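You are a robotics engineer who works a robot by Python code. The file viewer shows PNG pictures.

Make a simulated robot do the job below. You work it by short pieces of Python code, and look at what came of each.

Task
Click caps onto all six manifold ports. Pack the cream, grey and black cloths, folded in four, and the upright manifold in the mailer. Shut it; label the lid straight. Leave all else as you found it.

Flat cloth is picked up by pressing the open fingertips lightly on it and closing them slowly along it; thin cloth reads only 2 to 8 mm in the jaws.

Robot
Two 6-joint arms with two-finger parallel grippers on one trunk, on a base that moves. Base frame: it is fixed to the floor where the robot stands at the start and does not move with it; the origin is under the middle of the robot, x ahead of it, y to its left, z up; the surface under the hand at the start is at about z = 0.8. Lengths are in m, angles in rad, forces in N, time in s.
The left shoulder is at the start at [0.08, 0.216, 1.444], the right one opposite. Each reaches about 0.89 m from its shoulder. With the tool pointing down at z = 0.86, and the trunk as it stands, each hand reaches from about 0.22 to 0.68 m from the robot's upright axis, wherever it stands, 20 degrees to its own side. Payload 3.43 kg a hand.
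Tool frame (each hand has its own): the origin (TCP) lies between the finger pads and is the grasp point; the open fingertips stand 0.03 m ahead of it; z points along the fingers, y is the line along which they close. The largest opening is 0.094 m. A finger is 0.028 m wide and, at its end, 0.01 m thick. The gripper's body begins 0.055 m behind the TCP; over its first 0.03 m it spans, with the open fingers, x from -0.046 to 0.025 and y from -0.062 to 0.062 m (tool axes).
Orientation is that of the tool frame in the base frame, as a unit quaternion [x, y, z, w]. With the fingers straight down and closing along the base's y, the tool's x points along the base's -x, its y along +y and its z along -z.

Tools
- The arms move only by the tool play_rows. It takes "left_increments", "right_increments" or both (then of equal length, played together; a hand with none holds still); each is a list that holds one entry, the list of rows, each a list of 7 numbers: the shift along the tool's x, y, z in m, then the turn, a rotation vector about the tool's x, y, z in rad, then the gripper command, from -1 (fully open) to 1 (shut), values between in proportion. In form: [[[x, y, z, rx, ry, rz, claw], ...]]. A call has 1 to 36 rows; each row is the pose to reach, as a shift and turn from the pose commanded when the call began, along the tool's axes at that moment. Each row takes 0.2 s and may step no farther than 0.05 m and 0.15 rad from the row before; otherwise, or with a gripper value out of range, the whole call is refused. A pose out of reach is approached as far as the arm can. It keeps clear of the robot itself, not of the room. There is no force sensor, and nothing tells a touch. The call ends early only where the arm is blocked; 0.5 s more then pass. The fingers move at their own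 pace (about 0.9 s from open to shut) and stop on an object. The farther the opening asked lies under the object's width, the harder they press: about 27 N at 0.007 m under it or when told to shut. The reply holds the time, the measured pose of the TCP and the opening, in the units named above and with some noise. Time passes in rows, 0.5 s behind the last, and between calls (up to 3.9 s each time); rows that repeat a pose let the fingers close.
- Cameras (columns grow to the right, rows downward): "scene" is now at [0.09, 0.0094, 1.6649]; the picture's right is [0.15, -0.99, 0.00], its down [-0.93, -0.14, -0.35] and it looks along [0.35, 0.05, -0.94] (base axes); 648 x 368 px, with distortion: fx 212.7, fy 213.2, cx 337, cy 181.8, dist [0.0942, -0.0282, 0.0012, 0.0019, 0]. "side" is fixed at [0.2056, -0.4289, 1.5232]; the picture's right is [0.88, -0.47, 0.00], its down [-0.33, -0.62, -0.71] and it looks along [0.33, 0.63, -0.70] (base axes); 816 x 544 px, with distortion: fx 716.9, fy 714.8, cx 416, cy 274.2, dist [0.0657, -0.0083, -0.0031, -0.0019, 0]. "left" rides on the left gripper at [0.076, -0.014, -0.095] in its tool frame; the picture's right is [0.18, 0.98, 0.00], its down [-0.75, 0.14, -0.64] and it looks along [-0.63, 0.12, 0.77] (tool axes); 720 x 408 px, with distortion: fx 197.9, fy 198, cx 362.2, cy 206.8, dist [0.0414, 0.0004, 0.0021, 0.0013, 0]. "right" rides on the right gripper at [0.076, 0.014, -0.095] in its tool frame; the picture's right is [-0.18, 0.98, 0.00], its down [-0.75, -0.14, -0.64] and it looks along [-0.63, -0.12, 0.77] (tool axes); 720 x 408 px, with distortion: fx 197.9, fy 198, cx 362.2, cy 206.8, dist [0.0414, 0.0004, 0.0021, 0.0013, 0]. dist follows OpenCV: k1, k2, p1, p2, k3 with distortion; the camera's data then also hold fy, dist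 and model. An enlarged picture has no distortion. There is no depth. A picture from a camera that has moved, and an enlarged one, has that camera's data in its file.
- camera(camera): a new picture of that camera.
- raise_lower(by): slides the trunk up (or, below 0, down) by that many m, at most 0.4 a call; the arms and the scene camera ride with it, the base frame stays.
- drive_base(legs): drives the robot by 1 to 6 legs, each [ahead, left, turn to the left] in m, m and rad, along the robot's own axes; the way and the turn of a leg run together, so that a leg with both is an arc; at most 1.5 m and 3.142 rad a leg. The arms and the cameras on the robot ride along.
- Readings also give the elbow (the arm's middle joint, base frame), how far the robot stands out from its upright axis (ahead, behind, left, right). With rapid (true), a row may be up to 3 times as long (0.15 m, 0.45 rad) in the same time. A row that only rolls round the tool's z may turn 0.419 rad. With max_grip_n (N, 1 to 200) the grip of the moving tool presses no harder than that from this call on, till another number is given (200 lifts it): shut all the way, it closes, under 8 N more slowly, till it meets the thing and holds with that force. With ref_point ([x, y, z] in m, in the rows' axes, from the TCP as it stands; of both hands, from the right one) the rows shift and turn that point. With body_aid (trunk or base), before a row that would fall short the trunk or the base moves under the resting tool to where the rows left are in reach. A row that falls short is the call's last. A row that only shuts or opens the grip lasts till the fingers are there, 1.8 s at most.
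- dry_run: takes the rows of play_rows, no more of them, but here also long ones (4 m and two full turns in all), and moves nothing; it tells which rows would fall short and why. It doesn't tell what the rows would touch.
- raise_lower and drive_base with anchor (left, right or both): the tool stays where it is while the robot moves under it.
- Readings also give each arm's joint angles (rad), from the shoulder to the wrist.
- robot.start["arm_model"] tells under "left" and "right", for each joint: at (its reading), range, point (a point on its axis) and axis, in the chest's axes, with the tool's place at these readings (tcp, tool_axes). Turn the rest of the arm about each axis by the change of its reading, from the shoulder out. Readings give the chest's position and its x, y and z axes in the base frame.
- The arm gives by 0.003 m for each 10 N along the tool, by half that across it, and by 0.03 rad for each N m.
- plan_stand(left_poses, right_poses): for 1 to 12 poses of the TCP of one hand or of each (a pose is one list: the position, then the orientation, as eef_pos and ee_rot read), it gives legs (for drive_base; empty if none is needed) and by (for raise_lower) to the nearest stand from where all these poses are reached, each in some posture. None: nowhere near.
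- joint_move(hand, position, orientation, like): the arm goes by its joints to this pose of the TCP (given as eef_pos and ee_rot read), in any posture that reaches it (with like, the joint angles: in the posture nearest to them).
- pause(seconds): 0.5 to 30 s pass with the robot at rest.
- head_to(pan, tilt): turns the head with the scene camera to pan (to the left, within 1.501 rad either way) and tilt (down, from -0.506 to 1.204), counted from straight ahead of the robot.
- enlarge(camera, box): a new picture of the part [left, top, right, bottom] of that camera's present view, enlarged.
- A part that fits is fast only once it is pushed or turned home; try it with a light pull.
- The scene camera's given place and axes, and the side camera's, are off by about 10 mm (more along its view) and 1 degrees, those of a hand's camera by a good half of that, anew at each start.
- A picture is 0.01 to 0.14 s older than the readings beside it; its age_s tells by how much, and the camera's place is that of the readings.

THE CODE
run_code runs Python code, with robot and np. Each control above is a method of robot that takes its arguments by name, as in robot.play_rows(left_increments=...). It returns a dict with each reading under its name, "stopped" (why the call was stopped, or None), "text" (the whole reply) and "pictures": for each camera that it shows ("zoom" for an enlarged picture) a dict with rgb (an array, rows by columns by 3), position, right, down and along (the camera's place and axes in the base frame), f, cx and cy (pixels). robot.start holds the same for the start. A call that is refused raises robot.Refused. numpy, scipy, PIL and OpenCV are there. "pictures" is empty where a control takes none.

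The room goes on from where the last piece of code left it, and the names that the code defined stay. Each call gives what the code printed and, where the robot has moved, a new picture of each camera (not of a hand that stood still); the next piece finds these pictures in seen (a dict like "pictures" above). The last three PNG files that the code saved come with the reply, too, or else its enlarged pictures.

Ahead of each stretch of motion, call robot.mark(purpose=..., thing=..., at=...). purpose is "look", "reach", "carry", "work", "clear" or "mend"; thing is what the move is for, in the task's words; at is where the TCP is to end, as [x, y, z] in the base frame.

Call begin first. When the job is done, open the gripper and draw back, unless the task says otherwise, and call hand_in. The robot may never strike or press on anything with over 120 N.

Request:
begin()

```text
The code runs in /workdir/runs/start0.
t: 0.0
left_eef_pos: [0.4899, 0.3659, 0.9452]
left_ee_rot: [0.0, 1.0, 0.0, -0.001]
left_gripper_width: 0.0941
left_joint angles: [0.351, 0.236, 0.0, 1.609, 0.0, -1.847, -0.353]
left_elbow: [0.193, 0.257, 1.1]
right_eef_pos: [0.5072, -0.1842, 0.9368]
right_ee_rot: [0.0, 1.0, 0.0, 0.0]
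right_gripper_width: 0.0941
right_joint angles: [-0.073, 0.209, 0.0, 1.62, 0.0, -1.829, 0.073]
right_elbow: [0.191, -0.207, 1.097]
trunk travel left (down, up): [-0.775, 0.065]
robot x, y, heading: [-0.0004, -0.0015, -0.003]
stands out: [0.55, 0.33, 0.43, 0.3]
chest position: [0.0003, 0.0001, 1.4434]
chest axes: [[1.0, 0.0, -0.0002], [0.0, 1.0, 0.0], [0.0002, 0.0, 1.0]]
head pan, tilt: [0.155, 1.211]
at 0 s; pictures: scene, right, left, side
```

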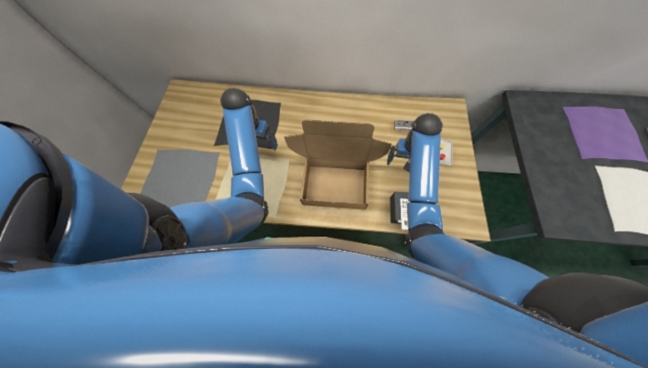

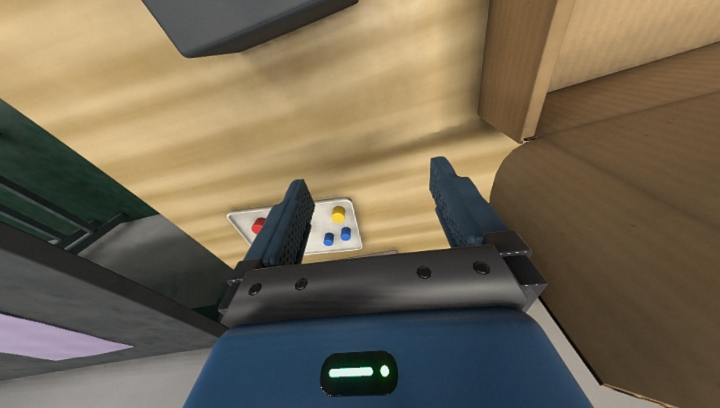

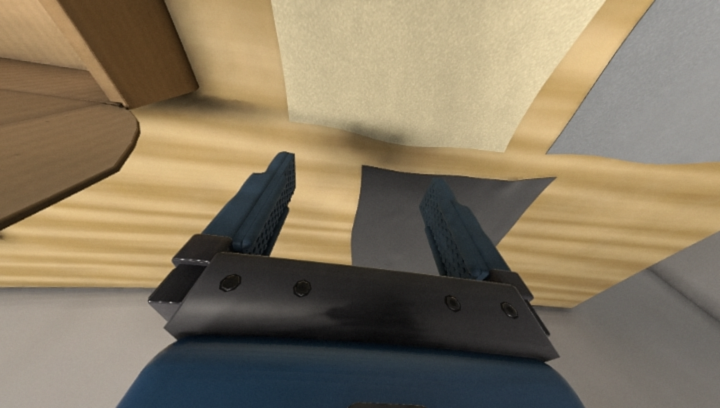

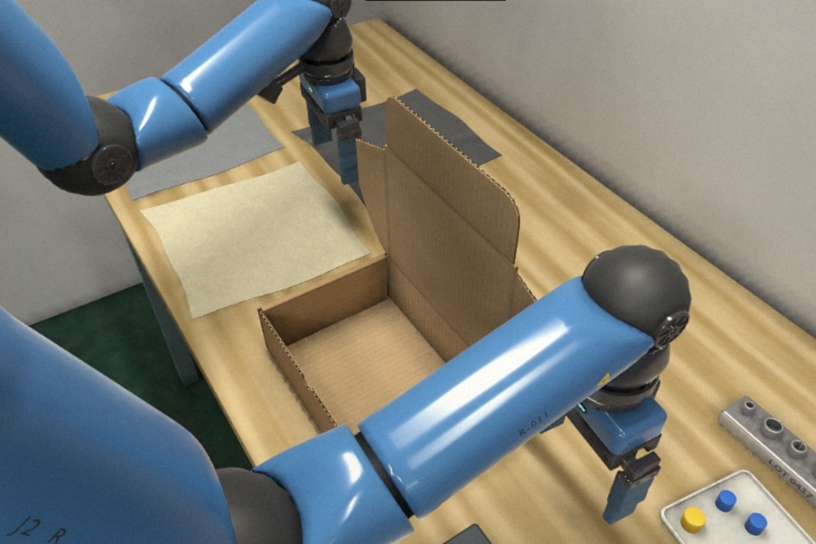

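```python
import json, cv2
from PIL import Image
print(robot.start.keys())
for k,v in robot.start.items():
    if k not in('pictures','text'): print(k, v)
for k,v in robot.start['pictures'].items():
    print(k,{a:(b if a!='rgb' else b.shape) for a,b in v.items()})
print([m for m in dir(robot) if not m.startswith('_')])
r=robot.enlarge(camera='scene',box=[270,90,490,240])
r2=robot.enlarge(camera='scene',box=[110,70,330,230])
r3=robot.enlarge(camera='side',box=[616,370,816,544])
print({a:(b if a!='rgb' else b.shape) for a,b in r['pictures']['zoom'].items()})
```

```text
dict_keys(['stopped', 'text', 't', 'left_eef_pos', 'left_ee_rot', 'left_gripper_width', 'left_joint angles', 'left_elbow', 'right_eef_pos', 'right_ee_rot', 'right_gripper_width', 'right_joint angles', 'right_elbow', 'trunk travel left (down, up)', 'robot x, y, heading', 'stands out', 'chest position', 'chest axes', 'head pan, tilt', 'pictures', 'arm_model'])
stopped None
t 0.0
left_eef_pos [0.4899, 0.3659, 0.9452]
left_ee_rot [0.0, 1.0, 0.0, -0.001]
left_gripper_width 0.0941
left_joint angles [0.351, 0.236, 0.0, 1.609, 0.0, -1.847, -0.353]
left_elbow [0.193, 0.257, 1.1]
right_eef_pos [0.5072, -0.1842, 0.9368]
right_ee_rot [0.0, 1.0, 0.0, 0.0]
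right_gripper_width 0.0941
right_joint angles [-0.073, 0.209, 0.0, 1.62, 0.0, -1.829, 0.073]
right_elbow [0.191, -0.207, 1.097]
trunk travel left (down, up) [-0.775, 0.065]
robot x, y, heading [-0.0004, -0.0015, -0.003]
stands out [0.55, 0.33, 0.43, 0.3]
chest position [0.0003, 0.0001, 1.4434]
chest axes [[1.0, 0.0, -0.0002], [0.0, 1.0, 0.0], [0.0002, 0.0, 1.0]]
head pan, tilt [0.155, 1.211]
arm_model {'left': {'at': [0.35168, 0.23649, 0.0, 1.60919, 0.00052, -1.84656, -0.35186], 'range': [[-1.8675, 1.8675], [-1.15192, 2.16421], [0.0, 0.0], [0.03491, 2.56563], [-2.86234, 2.86234], [-2.00713, 2.00713], [-3.00197, 3.00197]], 'point': [[0.0797, 0.2156, 0.1021], [0.0797, 0.2156, 0.0002], [0.1036, 0.2244, -0.1055], [0.1932, 0.2572, -0.3434], [0.2945, 0.2944, -0.3514], [0.4896, 0.366, -0.2928], [0.4896, 0.3659, -0.3628]], 'axis': [[-0.0002, 0.0, 1.0], [0.3445, -0.9388, 0.0], [0.0, 0.0, 0.0], [0.3445, -0.9388, 0.0], [-0.9035, -0.3315, -0.2716], [0.3444, -0.9388, 0.0005], [0.0004, 0.0007, 1.0]], 'slides': [False, False, False, False, False, False, False], 'tcp': [0.4895, 0.3658, -0.4978], 'tool_axes': [[-1.0, 0.0003, 0.0004], [0.0003, 1.0, -0.0007], [-0.0004, -0.0007, -1.0]]}, 'right': {'at': [-0.07348, 0.20944, 0.0, 1.61949, -0.00035, -1.82876, 0.07348], 'range': [[-1.8675, 1.8675], [-1.15192, 2.16421], [0.0, 0.0], [0.03491, 2.56563], [-2.86234, 2.86234], [-2.00713, 2.00713], [-3.00197, 3.00197]], 'point': [[0.0797, -0.2157, 0.1021], [0.0797, -0.2157, 0.0002], [0.1023, -0.214, -0.1061], [0.191, -0.2075, -0.3466], [0.2985, -0.1996, -0.3564], [0.5067, -0.1842, -0.3012], [0.5067, -0.1842, -0.3712]], 'axis': [[0.0002, 0.0, -1.0], [0.0735, -0.9973, 0.0], [0.0, 0.0, 0.0], [0.0735, -0.9973, 0.0], [0.9642, 0.071, 0.2556], [0.0734, -0.9973, 0.0003], [0.0006, -0.0003, -1.0]], 'slides': [False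, False, False, False, False, False, False], 'tcp': [0.5068, -0.1843, -0.5062], 'tool_axes': [[-1.0, -0.0001, -0.0006], [-0.0001, 1.0, -0.0003], [0.0006, -0.0003, -1.0]]}}
scene {'position': array([0.09  , 0.0094, 1.6649]), 'right': array([ 0.1546, -0.988 ,  0.    ]), 'down': array([-0.925 , -0.1447, -0.3513]), 'along': array([ 0.3471,  0.0543, -0.9363]), 'f': 212.7, 'cx': 337.0, 'cy': 181.8, 'fy': 213.2, 'dist': array([ 0.0942, -0.0282,  0.0012,  0.0019,  0.    ]), 'model': 'radial', 'age_s': 0.05, 'rgb': (368, 648, 3)}
right {'position': array([ 0.4314, -0.1698,  1.0323]), 'right': array([0.1844, 0.9828, 0.    ]), 'down': array([ 0.7533, -0.1414,  0.6422]), 'along': array([ 0.6312, -0.1184, -0.7665]), 'f': 197.9, 'cx': 362.2, 'cy': 206.8, 'fy': 198.0, 'dist': array([0.0414, 0.0004, 0.0021, 0.0013, 0.    ]), 'model': 'radial', 'age_s': 0.046, 'rgb': (408, 720, 3)}
left {'position': array([0.4132, 0.351 , 1.0399]), 'right': array([-1.833e-01,  9.831e-01, -2.000e-04]), 'down': array([0.7542, 0.1407, 0.6413]), 'along': array([ 0.6305,  0.1174, -0.7673]), 'f': 197.9, 'cx': 362.2, 'cy': 206.8, 'fy': 198.0, 'dist': array([0.0414, 0.0004, 0.0021, 0.0013, 0.    ]), 'model': 'radial', 'age_s': 0.042, 'rgb': (408, 720, 3)}
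side {'position': array([ 0.2056, -0.4289,  1.5232]), 'right': array([ 0.8833, -0.4688,  0.    ]), 'down': array([-0.3295, -0.6209, -0.7112]), 'along': array([ 0.3334,  0.6282, -0.703 ]), 'f': 716.9, 'cx': 416.0, 'cy': 274.2, 'fy': 714.8, 'dist': array([ 0.0657, -0.0083, -0.0031, -0.0019,  0.    ]), 'model': 'radial', 'age_s': 0.079, 'rgb': (544, 816, 3)}
['Refused', 'start']
{'position': array([0.09  , 0.0094, 1.6649]), 'right': array([ 0.1546, -0.988 ,  0.    ]), 'down': array([-0.925 , -0.1447, -0.3513]), 'along': array([ 0.3471,  0.0543, -0.9363]), 'f': 537.2, 'cx': 222.6, 'cy': 227.1, 'age_s': 0.05, 'rgb': (372, 648, 3)}
at 0 s; pictures: 002_zoom.png, 003_zoom.png, 004_zoom.png
```

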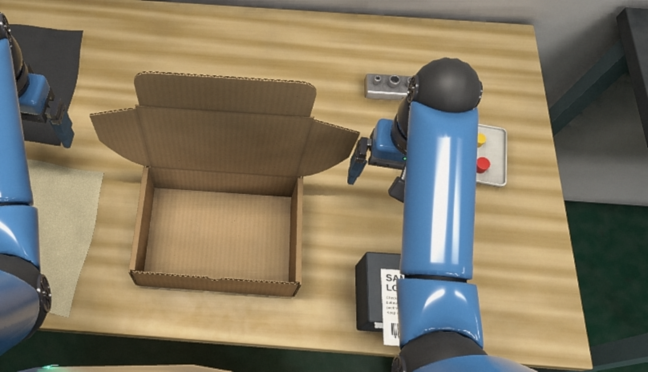

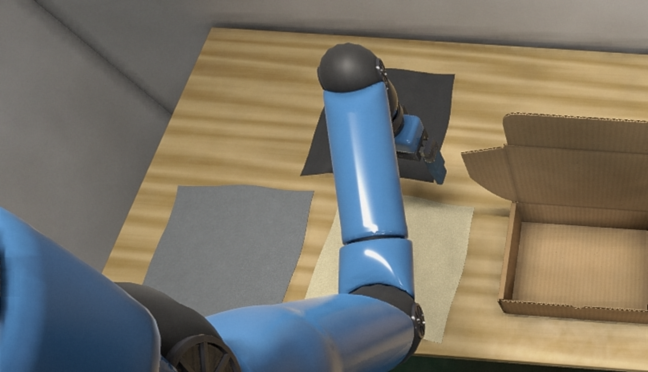

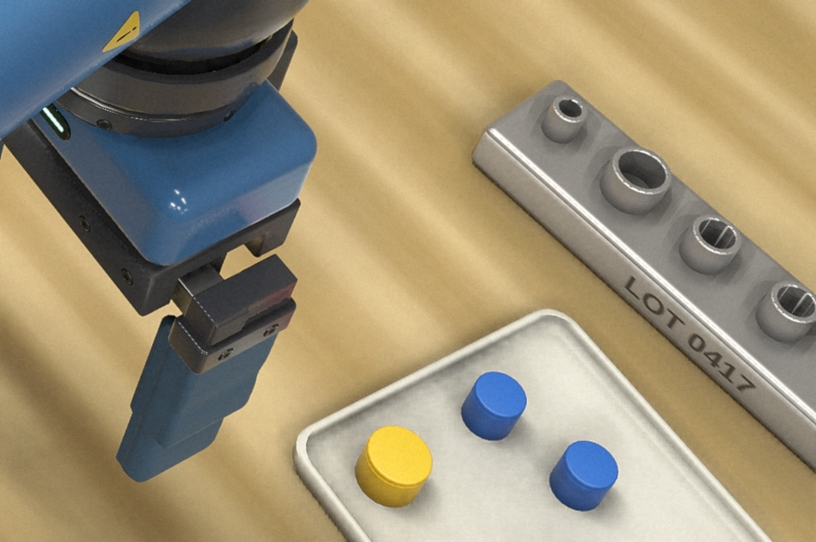

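```python
from scipy.spatial.transform import Rotation as Rot
def P(p): return {a:b for a,b in p.items() if a!='rgb'}
def ray(p,u,v):
    fy=p.get('fy',p['f'])
    if 'dist' in p and p['dist'] is not None:
        K=np.array([[p['f'],0,p['cx']],[0,fy,p['cy']],[0,0,1]])
        xy=cv2.undistortPointsIter(np.array([[[u,v]]],float),K,np.array(p['dist'],float),None,None,(3,50,1e-9))[0,0]
    else: xy=np.array([(u-p['cx'])/p['f'],(v-p['cy'])/fy])
    d=xy[0]*np.array(p['right'])+xy[1]*np.array(p['down'])+np.array(p['along'])
    return np.array(p['position']),d/np.linalg.norm(d)
def onz(p,u,v,z):
    o,d=ray(p,u,v); return o+d*(z-o[2])/d[2]
def proj(p,X):
    X=np.array(X,float)-p['position']
    c=np.array([X@p['right'],X@p['down'],X@p['along']])
    x,y=c[0]/c[2],c[1]/c[2]
    if 'dist' in p and p['dist'] is not None:
        k1,k2,p1,p2,k3=p['dist']; r2=x*x+y*y; k=1+k1*r2+k2*r2*r2+k3*r2**3
        x,y=x*k+2*p1*x*y+p2*(r2+2*x*x), y*k+p1*(r2+2*y*y)+2*p2*x*y
    return np.array([p['f']*x+p['cx'],p.get('fy',p['f'])*y+p['cy']])
def tri(obs):
    A=np.zeros((3,3));b=np.zeros(3);R=[]
    for p,u,v in obs:
        o,d=ray(p,u,v);M=np.eye(3)-np.outer(d,d);A+=M;b+=M@o;R.append((o,M))
    X=np.linalg.solve(A,b)
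    return X,[float(np.linalg.norm(M@(X-o))) for o,M in R]
def zoom(cam,box):
    return robot.enlarge(camera=cam,box=[int(b) for b in box])['pictures']['zoom']
np.set_printoptions(precision=4,suppress=True)
S0=robot.start['pictures']
za=zoom('scene',[480,70,648,260])
zb=zoom('side',[230,70,560,450])
zc=zoom('right',[210,170,420,290])
```

```text
at 0 s; pictures: 005_zoom.png, 006_zoom.png, 007_zoom.png
```

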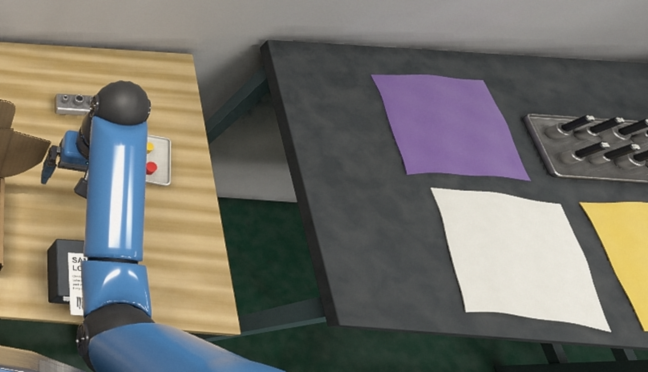

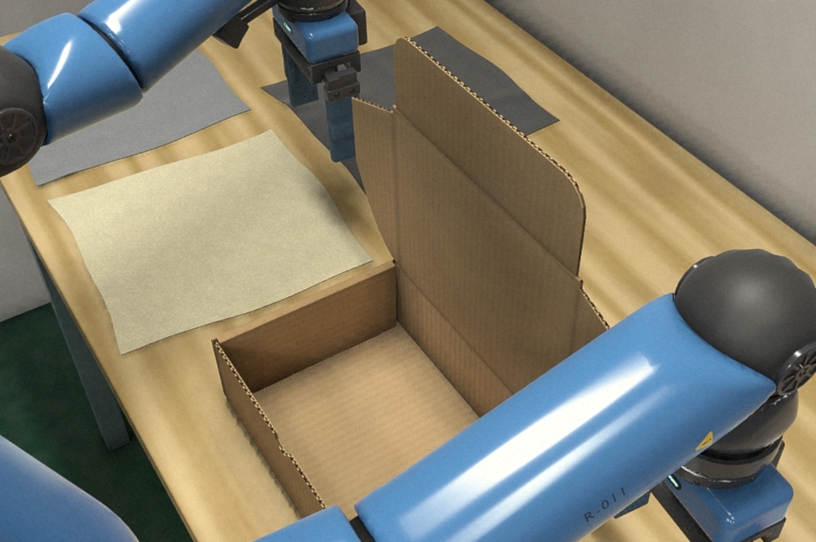

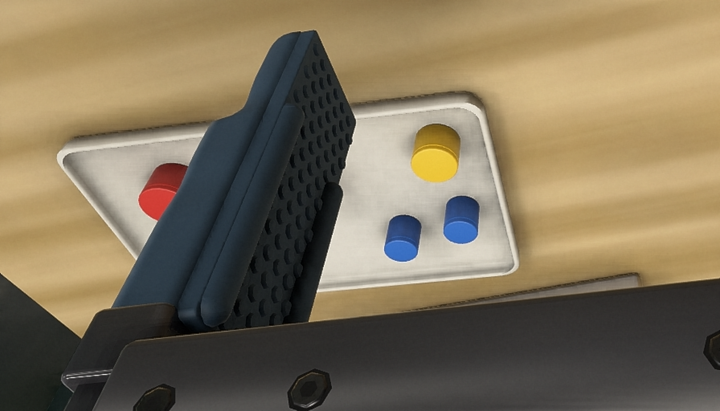

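```python
za=zoom('scene',[280,112,400,216])
zb=zoom('scene',[380,180,450,245])
zc=zoom('side',[240,220,420,440])
```

```text
at 0 s; pictures: 008_zoom.png, 009_zoom.png, 010_zoom.png
```

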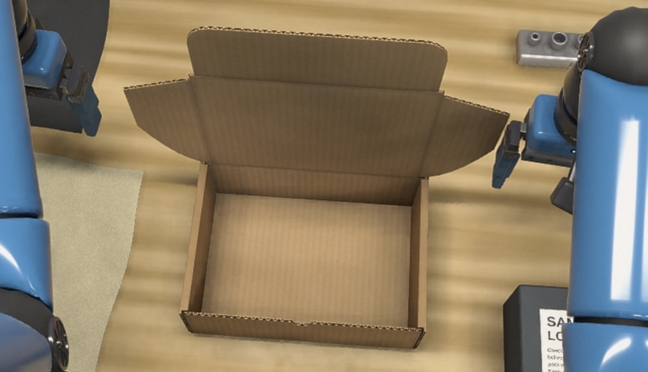

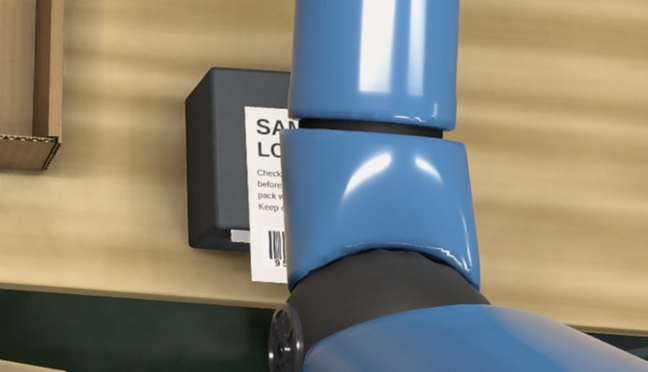

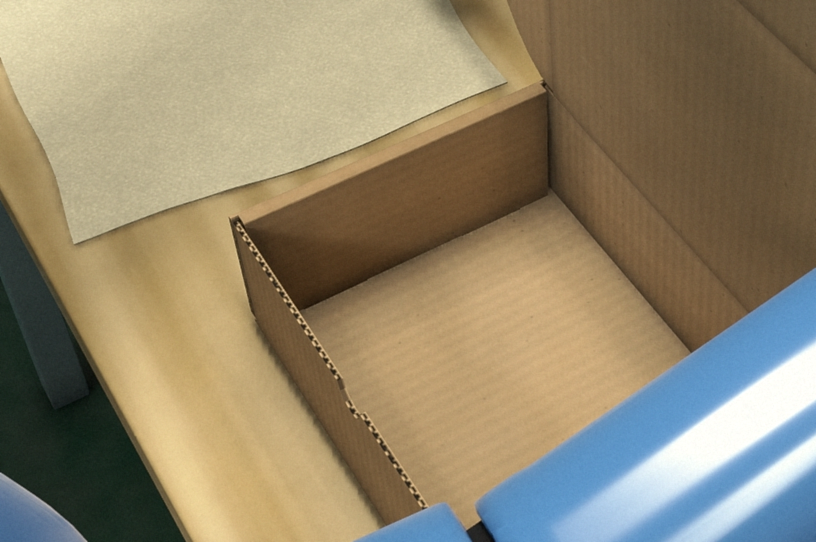

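```python
zd=zoom('right',[440,0,720,200])
ze=zoom('left',[0,0,260,240])
zf=zoom('side',[330,80,560,320])
```

```text
at 0 s; pictures: 011_zoom.png, 012_zoom.png, 013_zoom.png
```

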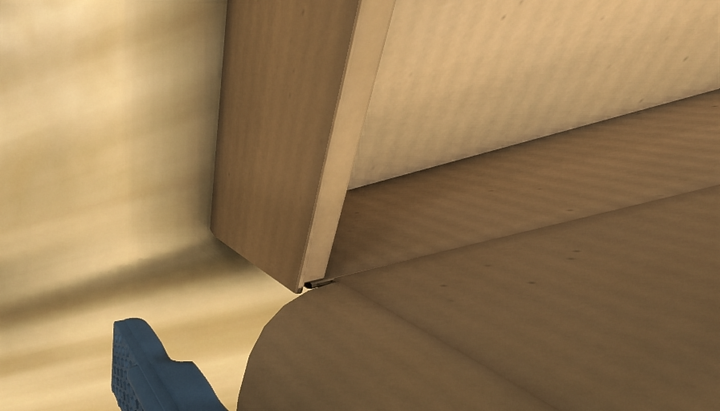

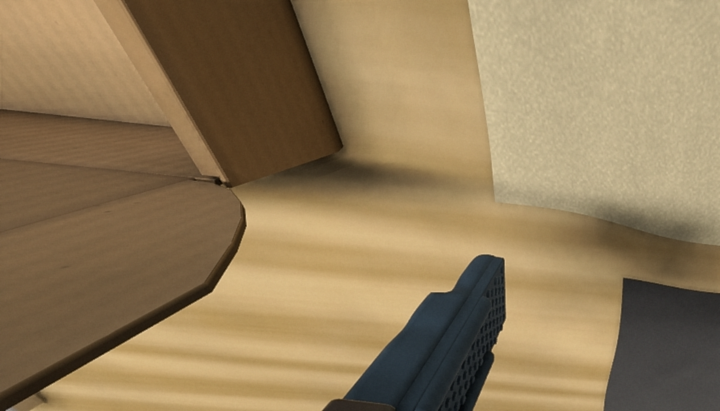

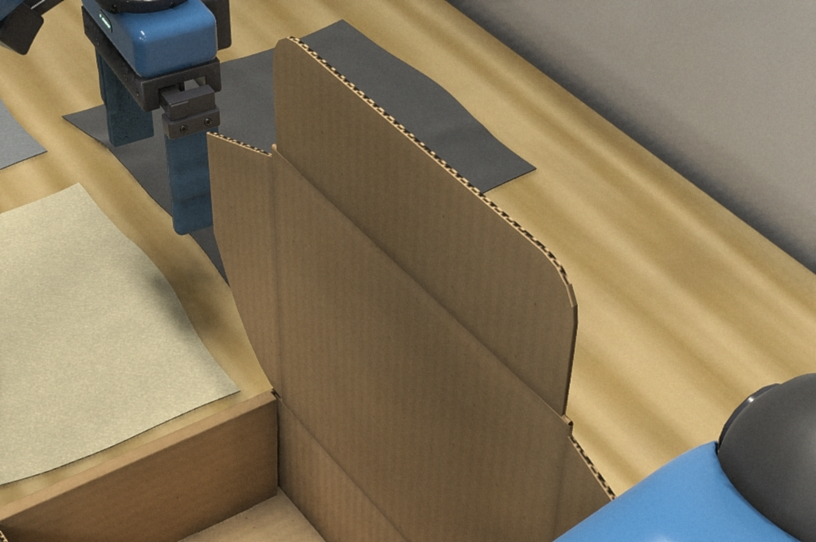

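```python
def T(n,obs):
    X,e=tri(obs); print(n,X,np.round(e,4)); return X
T('back-left top',[(zc,545,85),(za,203,163),(ze,222,182)])
T('back-left floor in',[(zc,552,190),(za,216,193)])
T('front-left top',[(zc,232,218),(za,181,313)])
T('back-right top',[(zd,303,288),(za,427,178)])
T('lid crease L',[(zf,274,148),(za,191,76)])
T('lid crease R',[(zf,570,422),(za,442,92)])
T('wing tip L',[(zf,207,131),(za,124,88)])
T('cream corner back right',[(zc,507,83),(za,143,171),(ze,495,201)])
T('black corner front right',[(ze,624,278),(za,86,135)])
T('notch',[(zc,348,398),(za,299,323)])
for n,(u,v) in dict(fr=(424,331),br=(427,178),bl=(203,163),fl=(181,313)).items(): print(n,onz(za,u,v,0.875))
sd=S0['side'];sc=S0['scene']
for n,(u,v) in dict(c1=(141,211),c2=(193,318),c3=(371,255),c4=(301,162),g1=(284,148),g2=(133,198),b1=(292,131),b2=(416,89),b3=(501,155),y=(693,517),bl1=(726,498),bl2=(756,521),p1=(748,405)).items(): print(n,onz(sd,u,v,0.80))
for n,(u,v) in dict(g1=(156,150),g2=(219,153),b1=(215,143),b2=(281,102),t1=(171,79),t2=(466,97),t3=(490,241)).items(): print(n,onz(sc,u,v,0.80))
```

```text
back-left top [0.4809 0.1948 0.8796] [0.0116 0.0142 0.0029]
back-left floor in [0.4816 0.1929 0.7959] [0.0133 0.0133]
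front-left top [0.3028 0.1864 0.8715] [0.0124 0.0124]
back-right top [ 0.5028 -0.06    0.8747] [0.0128 0.0128]
lid crease L [0.4842 0.1867 1.05  ] [0.0112 0.0112]
lid crease R [ 0.5033 -0.049   1.0516] [0.012 0.012]
wing tip L [0.4781 0.2571 1.0206] [0.0106 0.0106]
cream corner back right [0.4965 0.2843 0.8002] [0.0123 0.0148 0.0033]
black corner front right [0.5304 0.3737 0.7965] [0.0084 0.0084]
notch [0.3133 0.0598 0.866 ] [0.0127 0.0127]
fr [ 0.3097 -0.0743  0.875 ]
br [ 0.4883 -0.0589  0.875 ]
bl [0.4675 0.1969 0.875 ]
fl [0.2893 0.1836 0.875 ]
c1 [0.2365 0.5409 0.8   ]
c2 [0.245  0.2831 0.8   ]
c3 [0.5089 0.2841 0.8   ]
c4 [0.5035 0.5482 0.8   ]
g1 [0.4927 0.6    0.8   ]
g2 [0.233 0.579 0.8  ]
b1 [0.524  0.6428 0.8   ]
b2 [0.7874 0.667  0.8   ]
b3 [0.8147 0.4068 0.8   ]
y [ 0.6355 -0.2443  0.8   ]
bl1 [ 0.6823 -0.2442  0.8   ]
bl2 [ 0.6904 -0.2775  0.8   ]
p1 [ 0.7949 -0.1674  0.8   ]
g1 [0.4353 0.8672 0.8   ]
g2 [0.4648 0.6015 0.8   ]
b1 [0.5106 0.6356 0.8   ]
b2 [0.7846 0.3996 0.8   ]
t1 [0.8234 0.9641 0.8   ]
t2 [ 0.9435 -0.4926  0.8   ]
t3 [ 0.265  -0.5473  0.8   ]
at 0 s; pictures: none, as the robot has not moved
```

```python
qd=[0,1,0,0]
for poses in ([[0.76,-0.18,0.86]+qd,[0.76,-0.34,0.86]+qd,[0.76,-0.34,0.9]+qd,[0.62,-0.3,0.83]+qd],[[0.85,-0.25,0.86]+qd],[[0.95,-0.25,0.86]+qd],[[1.1,-0.25,0.86]+qd]):
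    try:
        r=robot.plan_stand(right_poses=poses); print(r['text'])
    except Exception as e: print('ERR',e)
print(r.keys())
z1=zoom('scene',[230,200,430,290])
z2=zoom('right',[0,60,280,408])
z3=zoom('side',[0,180,330,544])
```

```text
legs: [[0.075, -0.15, 0.0], [0.0, 0.0, 1.047]]
by: -0.1
legs: [[0.075, -0.15, 0.0], [0.0, 0.0, 1.047]]
by: -0.2
legs: None
by: None
legs: None
by: None
dict_keys(['stopped', 'text', 'legs', 'by', 'pictures'])
at 0 s; pictures: scene, side, 018_zoom.png, 019_zoom.png, 020_zoom.png
```

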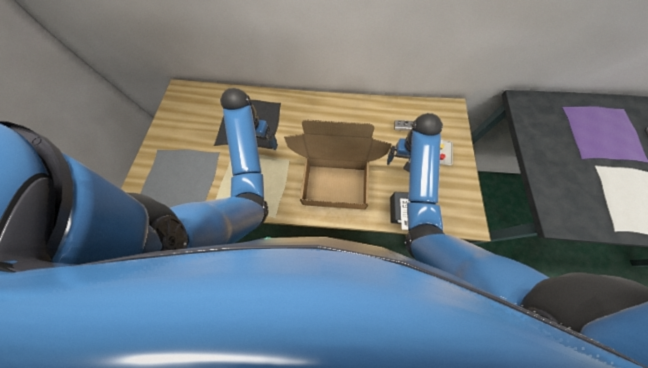

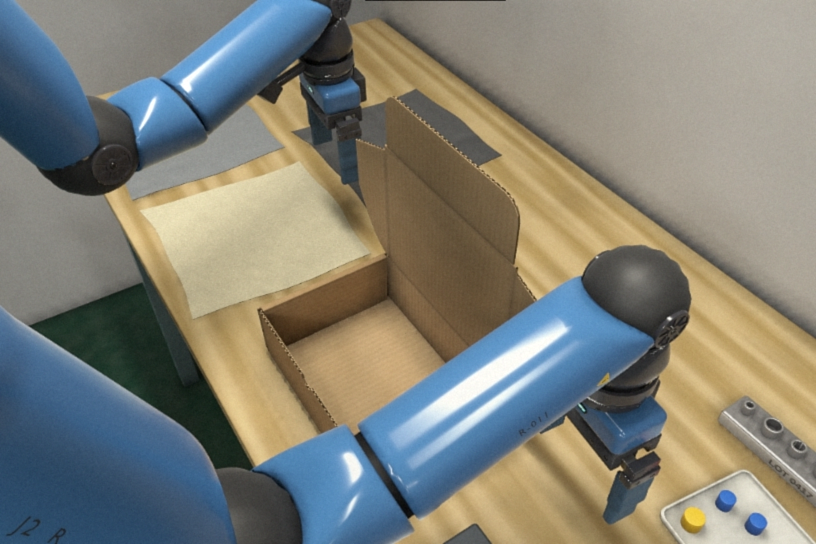

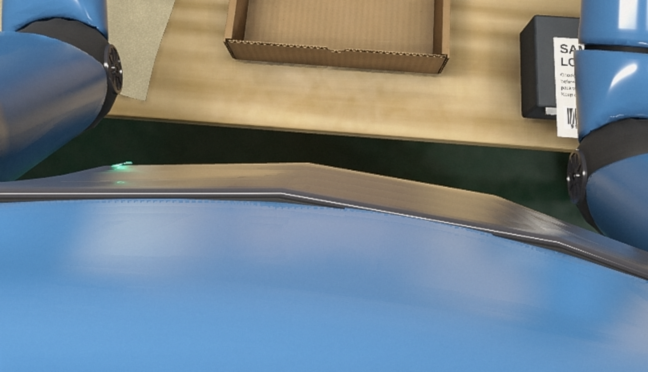

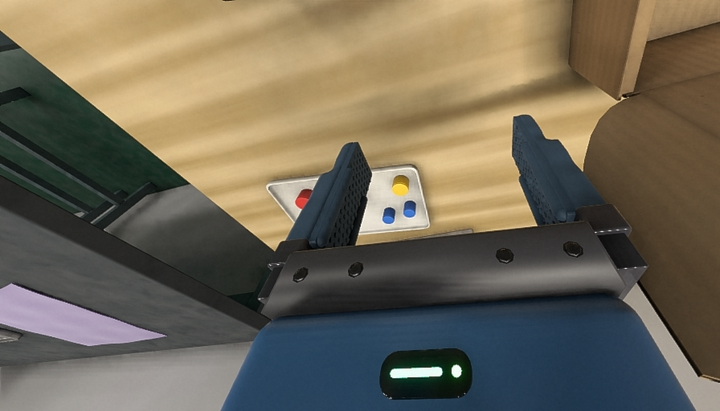

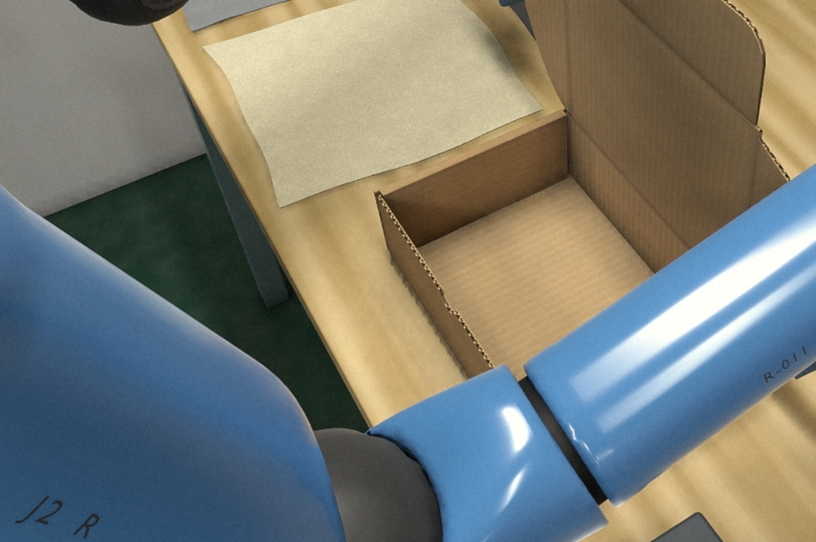

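```python
for x in (0.70,0.74,0.78,0.82,0.86,0.9):
    r=robot.plan_stand(right_poses=[[x,-0.2,0.86]+qd],left_poses=[[x,0.2,0.86]+qd]); print(x,r['legs'],r['by'])
for x in (0.70,0.76,0.8):
    r=robot.plan_stand(right_poses=[[x,0.42,0.83]+qd,[0.27,0.42,0.83]+qd],left_poses=[[x,0.64,0.83]+qd,[0.27,0.64,0.83]+qd]); print(x,r['legs'],r['by'])
AM=robot.start['arm_model']
def fk_chest(hand,q):
    m=AM[hand]; R=np.eye(3); t=np.zeros(3); pts=[]
    for i in range(7):
        a=np.array(m['axis'][i]);p=np.array(m['point'][i])
        pts.append(R@p+t)
        if np.linalg.norm(a)<0.5: continue
        Ri=Rot.from_rotvec(a/np.linalg.norm(a)*(q[i]-m['at'][i])).as_matrix()
        t=R@(p-Ri@p)+t; R=R@Ri
    return R@np.array(m['tcp'])+t, R@np.array(m['tool_axes']).T, pts
from scipy.optimize import least_squares
def ik(hand,pos,Rw,stand,q0=None):
    bx,by,th,cz=stand
    Rb=Rot.from_euler('z',th).as_matrix(); o=np.array([bx,by,cz])
    pc=Rb.T@(np.array(pos)-o); Rc=Rb.T@Rw
    m=AM[hand]; idx=[0,1,3,4,5,6]
    lo=np.array([m['range'][i][0] for i in idx]);hi=np.array([m['range'][i][1] for i in idx])
    q0=np.array(m['at'] if q0 is None else q0,float)
    def f(v):
        q=np.zeros(7);q[idx]=v;p,R,_=fk_chest(hand,q)
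        return np.r_[p-pc,0.2*Rot.from_matrix(R@Rc.T).as_rotvec()]
    s=least_squares(f,np.clip(q0[idx],lo+1e-3,hi-1e-3),bounds=(lo,hi))
    q=np.zeros(7);q[idx]=s.x
    pts=[Rb@p+o for p in fk_chest(hand,q)[2]]
    return q,float(np.linalg.norm(s.fun)),pts
RD=Rot.from_quat(qd).as_matrix()
def Rz(a): return Rot.from_euler('z',a).as_matrix()
def Ry(a): return Rot.from_euler('y',a).as_matrix()
def Rx(a): return Rot.from_euler('x',a).as_matrix()
for stand in [(0,0,0,1.2),(0.06,-0.03,0,1.24),(0.06,-0.03,0,1.30),(0.05,-0.1,0.5,1.3),(0.075,-0.15,1.047,1.344)]:
    print(stand)
    for pos in ([0.76,-0.18,0.85],[0.76,-0.34,0.85],[0.62,-0.36,0.82]):
        q,e,pts=ik('right',pos,RD,stand); print('  ',pos,np.round(q,2),round(e,4),pts[3])
```

```text
0.7 [[0.075, 0.0, 0.0]] -0.2
0.74 [[0.075, 0.0, 0.0]] -0.2
0.78 None None
0.82 None None
0.86 None None
0.9 None None
0.7 None None
0.76 None None
0.8 None None
(0, 0, 0, 1.2)
   [0.76, -0.18, 0.85] [-0.05  1.26  0.    0.22  0.   -1.44  0.05] 0.0088 [ 0.4354 -0.197   1.1235]
   [0.76, -0.34, 0.85] [ 0.18  1.26  0.    0.22 -0.   -1.42 -0.18] 0.016 [ 0.4301 -0.2797  1.124 ]
   [0.62, -0.36, 0.82] [ 0.26  0.66  0.    1.3  -0.   -1.97 -0.26] 0.0 [ 0.323  -0.2807  0.9369]
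(0.06, -0.03, 0, 1.24)
   [0.76, -0.18, 0.85] [-0.11  0.89  0.    0.85  0.   -1.73  0.11] 0.0 [ 0.4424 -0.2136  1.04  ]
   [0.76, -0.34, 0.85] [ 0.15  0.9   0.    0.81 -0.   -1.72 -0.15] 0.0 [ 0.444  -0.292   1.0453]
   [0.62, -0.36, 0.82] [ 0.23  0.44  0.    1.55 -0.   -1.99 -0.23] 0.0 [ 0.3234 -0.2894  0.9286]
(0.06, -0.03, 0, 1.3)
   [0.76, -0.18, 0.85] [-0.11  0.91  0.    0.62  0.   -1.53  0.11] 0.0 [ 0.446  -0.2133  1.1057]
   [0.76, -0.34, 0.85] [ 0.15  0.93  0.    0.57 -0.   -1.5  -0.15] 0.0 [ 0.4493 -0.2928  1.114 ]
   [0.62, -0.36, 0.82] [ 0.23  0.41  0.    1.42 -0.   -1.82 -0.23] 0.0 [ 0.3118 -0.2866  0.9817]
(0.05, -0.1, 0.5, 1.3)
   [0.76, -0.18, 0.85] [ 0.37  0.56  0.    1.26 -0.   -1.82  0.13] 0.0 [ 0.4457 -0.2216  1.0131]
   [0.76, -0.34, 0.85] [ 0.66  0.57  0.    1.24 -0.   -1.81 -0.16] 0.0 [ 0.447  -0.2881  1.015 ]
   [0.62, -0.36, 0.82] [ 0.77  0.18  0.    1.75 -0.   -1.92 -0.27] 0.0 [ 0.3202 -0.2776  0.95  ]
(0.075, -0.15, 1.047, 1.344)
   [0.76, -0.18, 0.85] [ 1.03  0.3   0.    1.53 -0.   -1.83  0.02] 0.0 [ 0.4436 -0.1861  1.0087]
   [0.76, -0.34, 0.85] [ 1.37  0.37  0.    1.43 -0.   -1.8  -0.32] 0.0 [ 0.4582 -0.2404  1.0193]
   [0.62, -0.36, 0.82] [ 1.54  0.02  0.    1.8  -0.   -1.82 -0.49] 0.0 [ 0.3408 -0.2098  0.9826]
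at 0 s; pictures: scene, side
```

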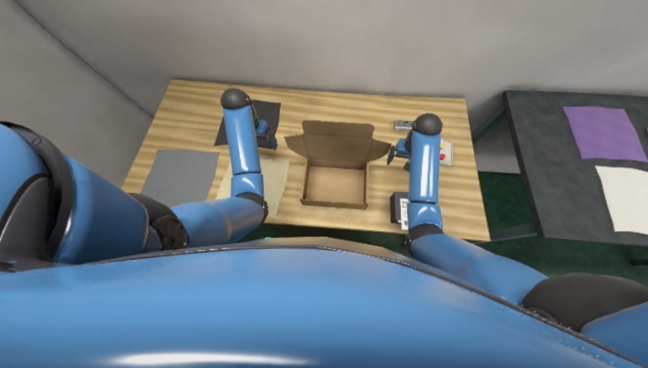

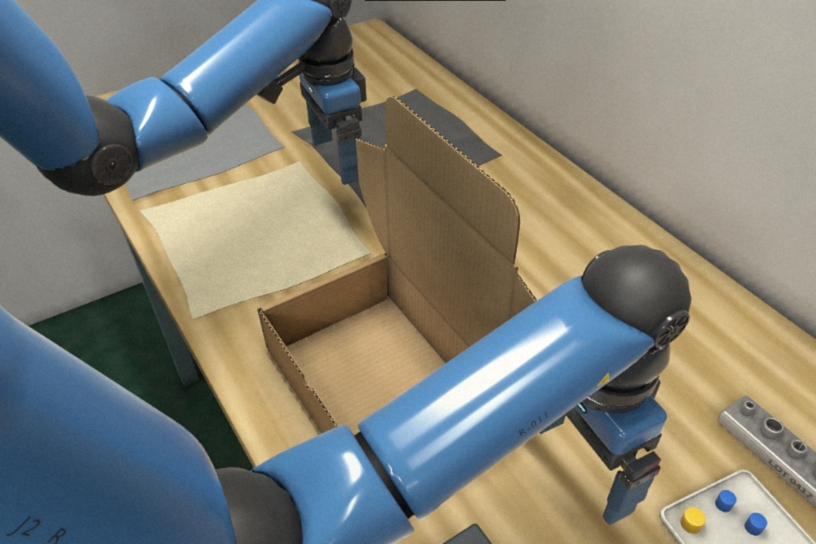

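```python
# planar reach with tool straight down: radial distance from shoulder axis
def planar(dz_wrist):
    ok=[]
    for r in np.arange(0.05,0.70,0.005):
        L1=np.hypot(np.hypot(0.1113,0.0082),0.3468);L2=np.hypot(np.hypot(0.3157,0.0233),0.0454)
        D=np.hypot(r,dz_wrist)
        if D>=L1+L2-1e-4 or D<0.19: continue
        a=np.arctan2(dz_wrist,r)
        b=np.arccos((L2*L2+D*D-L1*L1)/(2*L2*D))
        fa=a+b  # forearm elevation
        q6=-1.82876-(fa-np.arctan2(0.0454,np.hypot(0.3157,0.0233)))
        g=np.pi-np.arccos((L1*L1+L2*L2-D*D)/(2*L1*L2))
        q4=g+1.61949-(np.arctan2(0.0454,0.3166)+np.arctan2(0.3468,0.1116))
        if q6>-1.99 and q4<2.55: ok.append(r)
    return (round(min(ok),3),round(max(ok),3)) if ok else None
for cz in (1.508,1.444,1.40,1.37,1.344,1.30):
    print(cz,[(z,planar(z+0.205-cz)) for z in (0.83,0.87,0.91,0.95,1.0,1.05,1.1)])
T('wing tip R',[(za,509,113),(S0['right'],601,385)])
for pos in ([0.5,-0.216,1.0],[0.3,-0.216,0.83]):
    print(ik('right',pos,RD,(0,0,0,1.444))[:2])
```

```text
1.508 [(0.83, (np.float64(0.05), np.float64(0.49))), (0.87, (np.float64(0.05), np.float64(0.525))), (0.91, (np.float64(0.05), np.float64(0.555))), (0.95, (np.float64(0.05), np.float64(0.585))), (1.0, (np.float64(0.05), np.float64(0.61))), (1.05, (np.float64(0.105), np.float64(0.635))), (1.1, (np.float64(0.515), np.float64(0.65)))]
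1.444 [(0.83, (np.float64(0.05), np.float64(0.545))), (0.87, (np.float64(0.05), np.float64(0.575))), (0.91, (np.float64(0.05), np.float64(0.595))), (0.95, (np.float64(0.05), np.float64(0.615))), (1.0, (np.float64(0.135), np.float64(0.64))), (1.05, (np.float64(0.535), np.float64(0.655))), (1.1, (np.float64(0.585), np.float64(0.665)))]
1.4 [(0.83, (np.float64(0.05), np.float64(0.575))), (0.87, (np.float64(0.05), np.float64(0.6))), (0.91, (np.float64(0.05), np.float64(0.62))), (0.95, (np.float64(0.12), np.float64(0.635))), (1.0, (np.float64(0.525), np.float64(0.655))), (1.05, (np.float64(0.58), np.float64(0.665))), (1.1, (np.float64(0.62), np.float64(0.675)))]
1.37 [(0.83, (np.float64(0.05), np.float64(0.595))), (0.87, (np.float64(0.05), np.float64(0.615))), (0.91, (np.float64(0.1), np.float64(0.63))), (0.95, (np.float64(0.5), np.float64(0.645))), (1.0, (np.float64(0.56), np.float64(0.66))), (1.05, (np.float64(0.605), np.float64(0.67))), (1.1, (np.float64(0.635), np.float64(0.68)))]
1.344 [(0.83, (np.float64(0.05), np.float64(0.61))), (0.87, (np.float64(0.05), np.float64(0.625))), (0.91, (np.float64(0.475), np.float64(0.64))), (0.95, (np.float64(0.535), np.float64(0.655))), (1.0, (np.float64(0.585), np.float64(0.665))), (1.05, (np.float64(0.62), np.float64(0.675))), (1.1, (np.float64(0.645), np.float64(0.68)))]
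1.3 [(0.83, (np.float64(0.065), np.float64(0.63))), (0.87, (np.float64(0.48), np.float64(0.645))), (0.91, (np.float64(0.54), np.float64(0.655))), (0.95, (np.float64(0.58), np.float64(0.665))), (1.0, (np.float64(0.62), np.float64(0.675))), (1.05, (np.float64(0.645), np.float64(0.68))), (1.1, (np.float64(0.66), np.float64(0.68)))]
wing tip R [ 0.5023 -0.1223  1.0176] [0.0058 0.0058]
(array([ 0.0008,  0.2226,  0.    ,  1.7962, -0.    , -2.0071, -0.0006]), 0.0030491591068599827)
(array([ 0.0015, -0.3637,  0.    ,  1.8701, -0.    , -1.5067, -0.0013]), 1.3579013245070067e-13)
at 0 s; pictures: none, as the robot has not moved
```

```python
for i in range(3):
    r=robot.camera(camera='right'); p=r['pictures']['right']; print(r['text'][:300], p['position'],p['right'],p['down'],p['along'])
print(r.keys())
p=zoom('right',[200,130,560,330]); print(P(p))
pl=zoom('left',[180,130,540,330]); print(P(pl))
r=robot.dry_run(right_increments=[[[0,-0.05,0,0,0,0,-1]]]); print(r['text']); print(r.keys())
```

```text
taken [ 0.4314 -0.1698  1.0323] [0.1844 0.9828 0.    ] [ 0.7533 -0.1414  0.6422] [ 0.6312 -0.1184 -0.7665]
taken [ 0.4314 -0.1698  1.0323] [0.1844 0.9828 0.    ] [ 0.7533 -0.1414  0.6422] [ 0.6312 -0.1184 -0.7665]
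taken [ 0.4314 -0.1698  1.0323] [0.1844 0.9828 0.    ] [ 0.7533 -0.1414  0.6422] [ 0.6312 -0.1184 -0.7665]
dict_keys(['stopped', 'text', 'taken', 'pictures'])
{'position': array([ 0.4314, -0.1698,  1.0323]), 'right': array([0.1844, 0.9828, 0.    ]), 'down': array([ 0.7533, -0.1414,  0.6422]), 'along': array([ 0.6312, -0.1184, -0.7665]), 'f': 409.5, 'cx': 327.5, 'cy': 159.8, 'age_s': 0.046}
{'position': array([0.4132, 0.351 , 1.0399]), 'right': array([-0.1833,  0.9831, -0.0002]), 'down': array([0.7542, 0.1407, 0.6413]), 'along': array([ 0.6305,  0.1174, -0.7673]), 'f': 409.0, 'cx': 365.1, 'cy': 159.8, 'age_s': 0.042}
every row is in reach
dict_keys(['stopped', 'text', 'every row is in reach', 'pictures'])
at 0 s; pictures: scene, side, 035_zoom.png, 036_zoom.png
```

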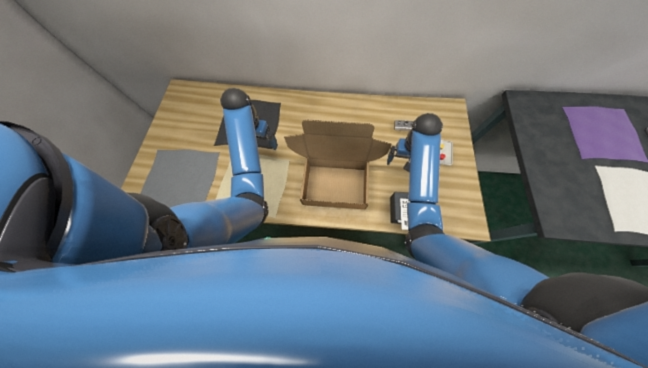

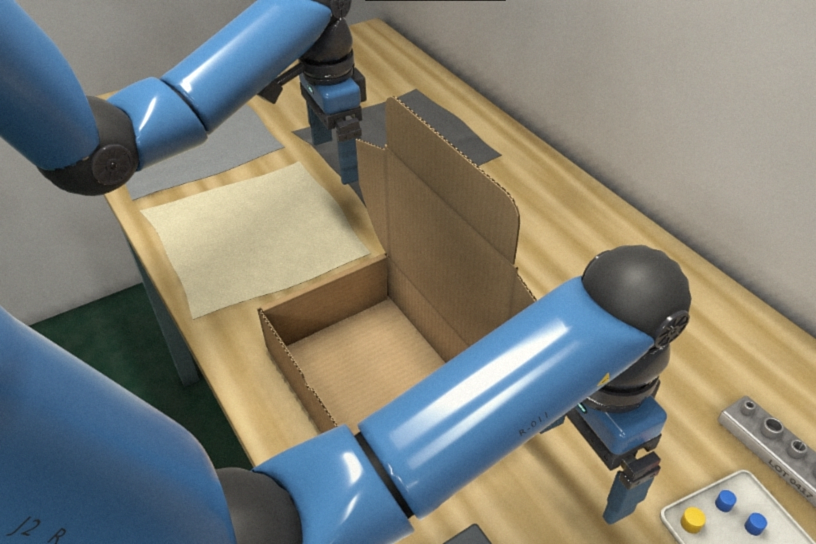

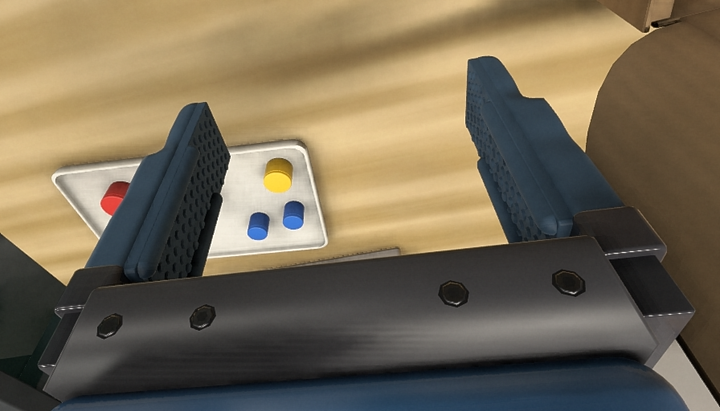

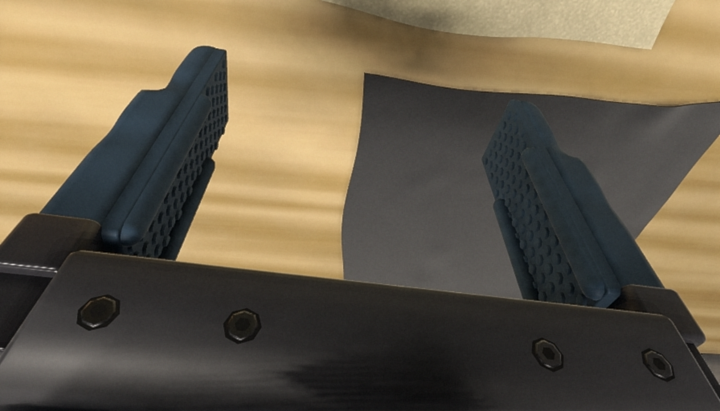

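```python
from scipy.spatial.transform import Slerp
MT={'right':np.array([0.076,0.0143,-0.095]),'left':np.array([0.076,-0.0143,-0.095])}
_c=S0['right']; _Rc=np.c_[_c['right'],_c['down'],_c['along']]
_U,_,_V=np.linalg.svd(RD.T@_Rc); MR={'right':_U@_V}
_M=np.diag([1,-1,1])@MR['right']@np.diag([-1,1,1]); MR['left']=_M
def toolpose(hand,p=None):
    if p is None: p=robot.camera(camera=hand)['pictures'][hand]
    U,_,V=np.linalg.svd(np.c_[p['right'],p['down'],p['along']]); R=(U@V)@MR[hand].T
    return np.array(p['position'])-R@MT[hand],R
CMD={h:toolpose(h) for h in('left','right')}; CLAW={'left':-1.0,'right':-1.0}; LOG=[]
print(CMD)
def claw(w): return float(np.clip(1-2*w/0.094,-1,1))
def ang(Ra,Rb): return float(np.linalg.norm(Rot.from_matrix(Ra.T@Rb).as_rotvec()))
def W(p=None,R=None,g=None,n=None,v=None): return dict(p=p,R=R,g=g,n=n,v=v)
def expand(hand,wps,start,v=0.04,w=0.14):
    p0,R0=start; g0=CLAW[hand]; out=[]
    for wp in wps:
        p1=p0 if wp['p'] is None else np.array(wp['p'],float); R1=R0 if wp['R'] is None else wp['R']; g1=g0 if wp['g'] is None else wp['g']
        rv=Rot.from_matrix(R0.T@R1).as_rotvec()
        n=wp['n'] or max(1,int(np.ceil(max(np.linalg.norm(p1-p0)/(wp['v'] or v),np.linalg.norm(rv)/w)-1e-6)))
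        for i in range(1,n+1):
            s=i/n; out.append((p0+(p1-p0)*s,R0@Rot.from_rotvec(rv*s).as_matrix(),g0+(g1-g0)*s))
        p0,R0,g0=p1,R1,g1
    return out
def torows(poses,start):
    p0,R0=start
    return [[*map(float,R0.T@(p-p0)),*map(float,Rot.from_matrix(R0.T@R).as_rotvec()),float(np.clip(g,-1,1))] for p,R,g in poses]
def report(r,hands):
    for h in hands:
        p,R=toolpose(h); LOG.append((h,p,R,np.array(r[h+'_eef_pos']),np.array(r[h+'_ee_rot'])))
        print(h,'at',p,'err mm',np.round((p-CMD[h][0])*1000,1),'rot err',Rot.from_matrix(R@CMD[h][1].T).as_rotvec(),'w',r[h+'_gripper_width'],'q',r[h+'_joint angles'])
    print('t',r['t'],'stopped',r['stopped'],'chest',r['chest position'],'base',r['robot x, y, heading'])
def play(seqs,sync=False,dry=False,quiet=False,**kw):
    global LAST
    hands=list(seqs); n=max(len(s) for s in seqs.values())
    for h in hands: seqs[h]=list(seqs[h])+[seqs[h][-1]]*(n-len(seqs[h]))
    if dry:
        idx=np.unique(np.linspace(0,n-1,min(n,36)).round().astype(int))
        r=robot.dry_run(**{h+'_increments':[torows([seqs[h][i] for i in idx],CMD[h])] for h in hands}); print('dry',n,r['text']); return r
    for i in range(0,n,36):
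        r=robot.play_rows(**{h+'_increments':[torows(seqs[h][i:i+36],CMD[h])] for h in hands},**kw); LAST=r
        for h in hands:
            p,R,g=seqs[h][min(n,i+36)-1]; CMD[h]=(p,R); CLAW[h]=g
        if r['stopped']:
            print('STOPPED',r['text']); break
    if not quiet or r['stopped']: report(r,hands)
    return r
def resync(*hands):
    for h in hands: CMD[h]=toolpose(h)
def go(hand,*wps,v=0.04,**kw): return play({hand:expand(hand,wps,CMD[hand],v)},**kw)
def mark(purpose,thing,at): robot.mark(purpose=purpose,thing=thing,at=[float(a) for a in at])
mark('reach','caps',[0.57,-0.29,0.94])
r=go('right',W([0.52,-0.225,0.938]),W([0.57,-0.29,0.94]))
V1=robot.camera(camera='right')['pictures']['right']
```

```text
{'left': (array([0.4891, 0.3652, 0.9448]), array([[-1.    ,  0.0012, -0.0011],
       [ 0.0012,  1.    , -0.0004],
       [ 0.0011, -0.0004, -1.    ]])), 'right': (array([ 0.5074, -0.1841,  0.9373]), array([[-1.,  0., -0.],
       [-0.,  1.,  0.],
       [-0., -0., -1.]]))}
right at [ 0.5709 -0.2913  0.9397] err mm [ 0.9 -1.3 -0.3] rot err [ 0.0015  0.0015 -0.0001] w 0.0941 q [0.154, 0.405, 0.0, 1.342, 0.002, -1.749, -0.154]
t 1.5 stopped None chest [0.0007, -0.0005, 1.4434] base [-0.0004, -0.0015, -0.003]
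at 2 s; pictures: scene, right, side
```

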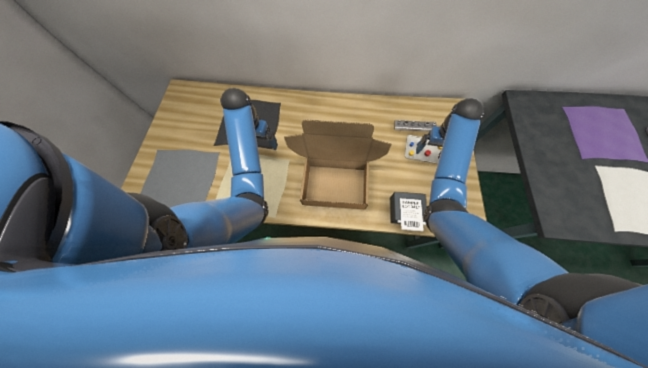

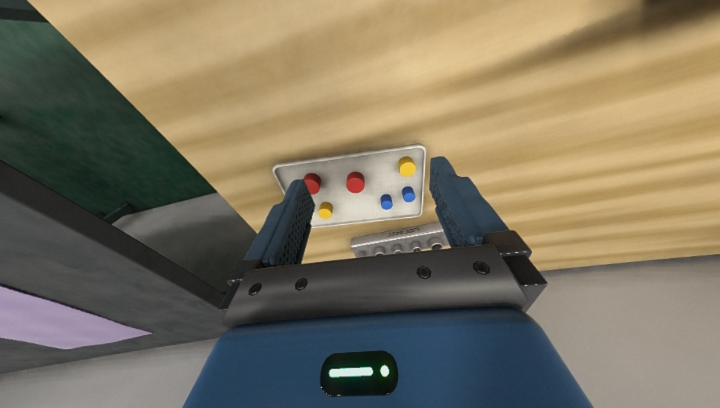

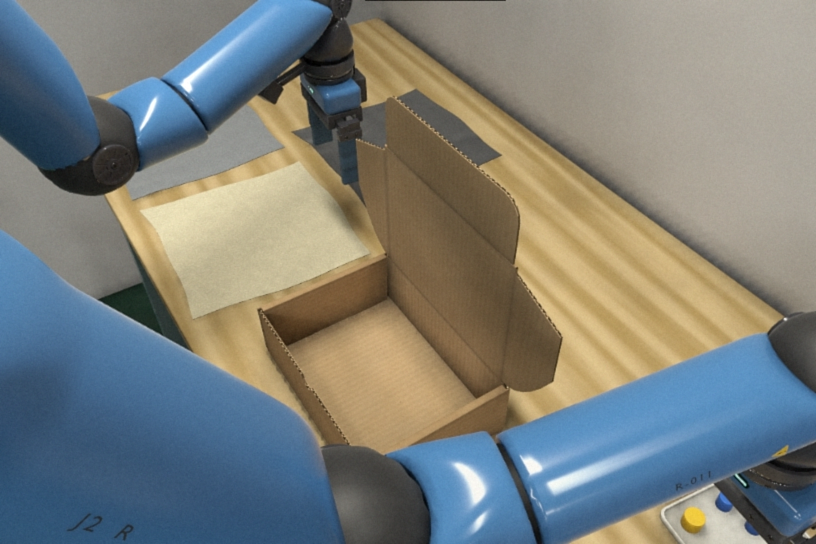

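```python
r1=zoom('right',[265,135,455,265])
s1=zoom('scene',[385,112,465,168])
s2=zoom('scene',[378,185,448,240])
```

```text
at 2 s; pictures: 045_zoom.png, 046_zoom.png, 047_zoom.png
```

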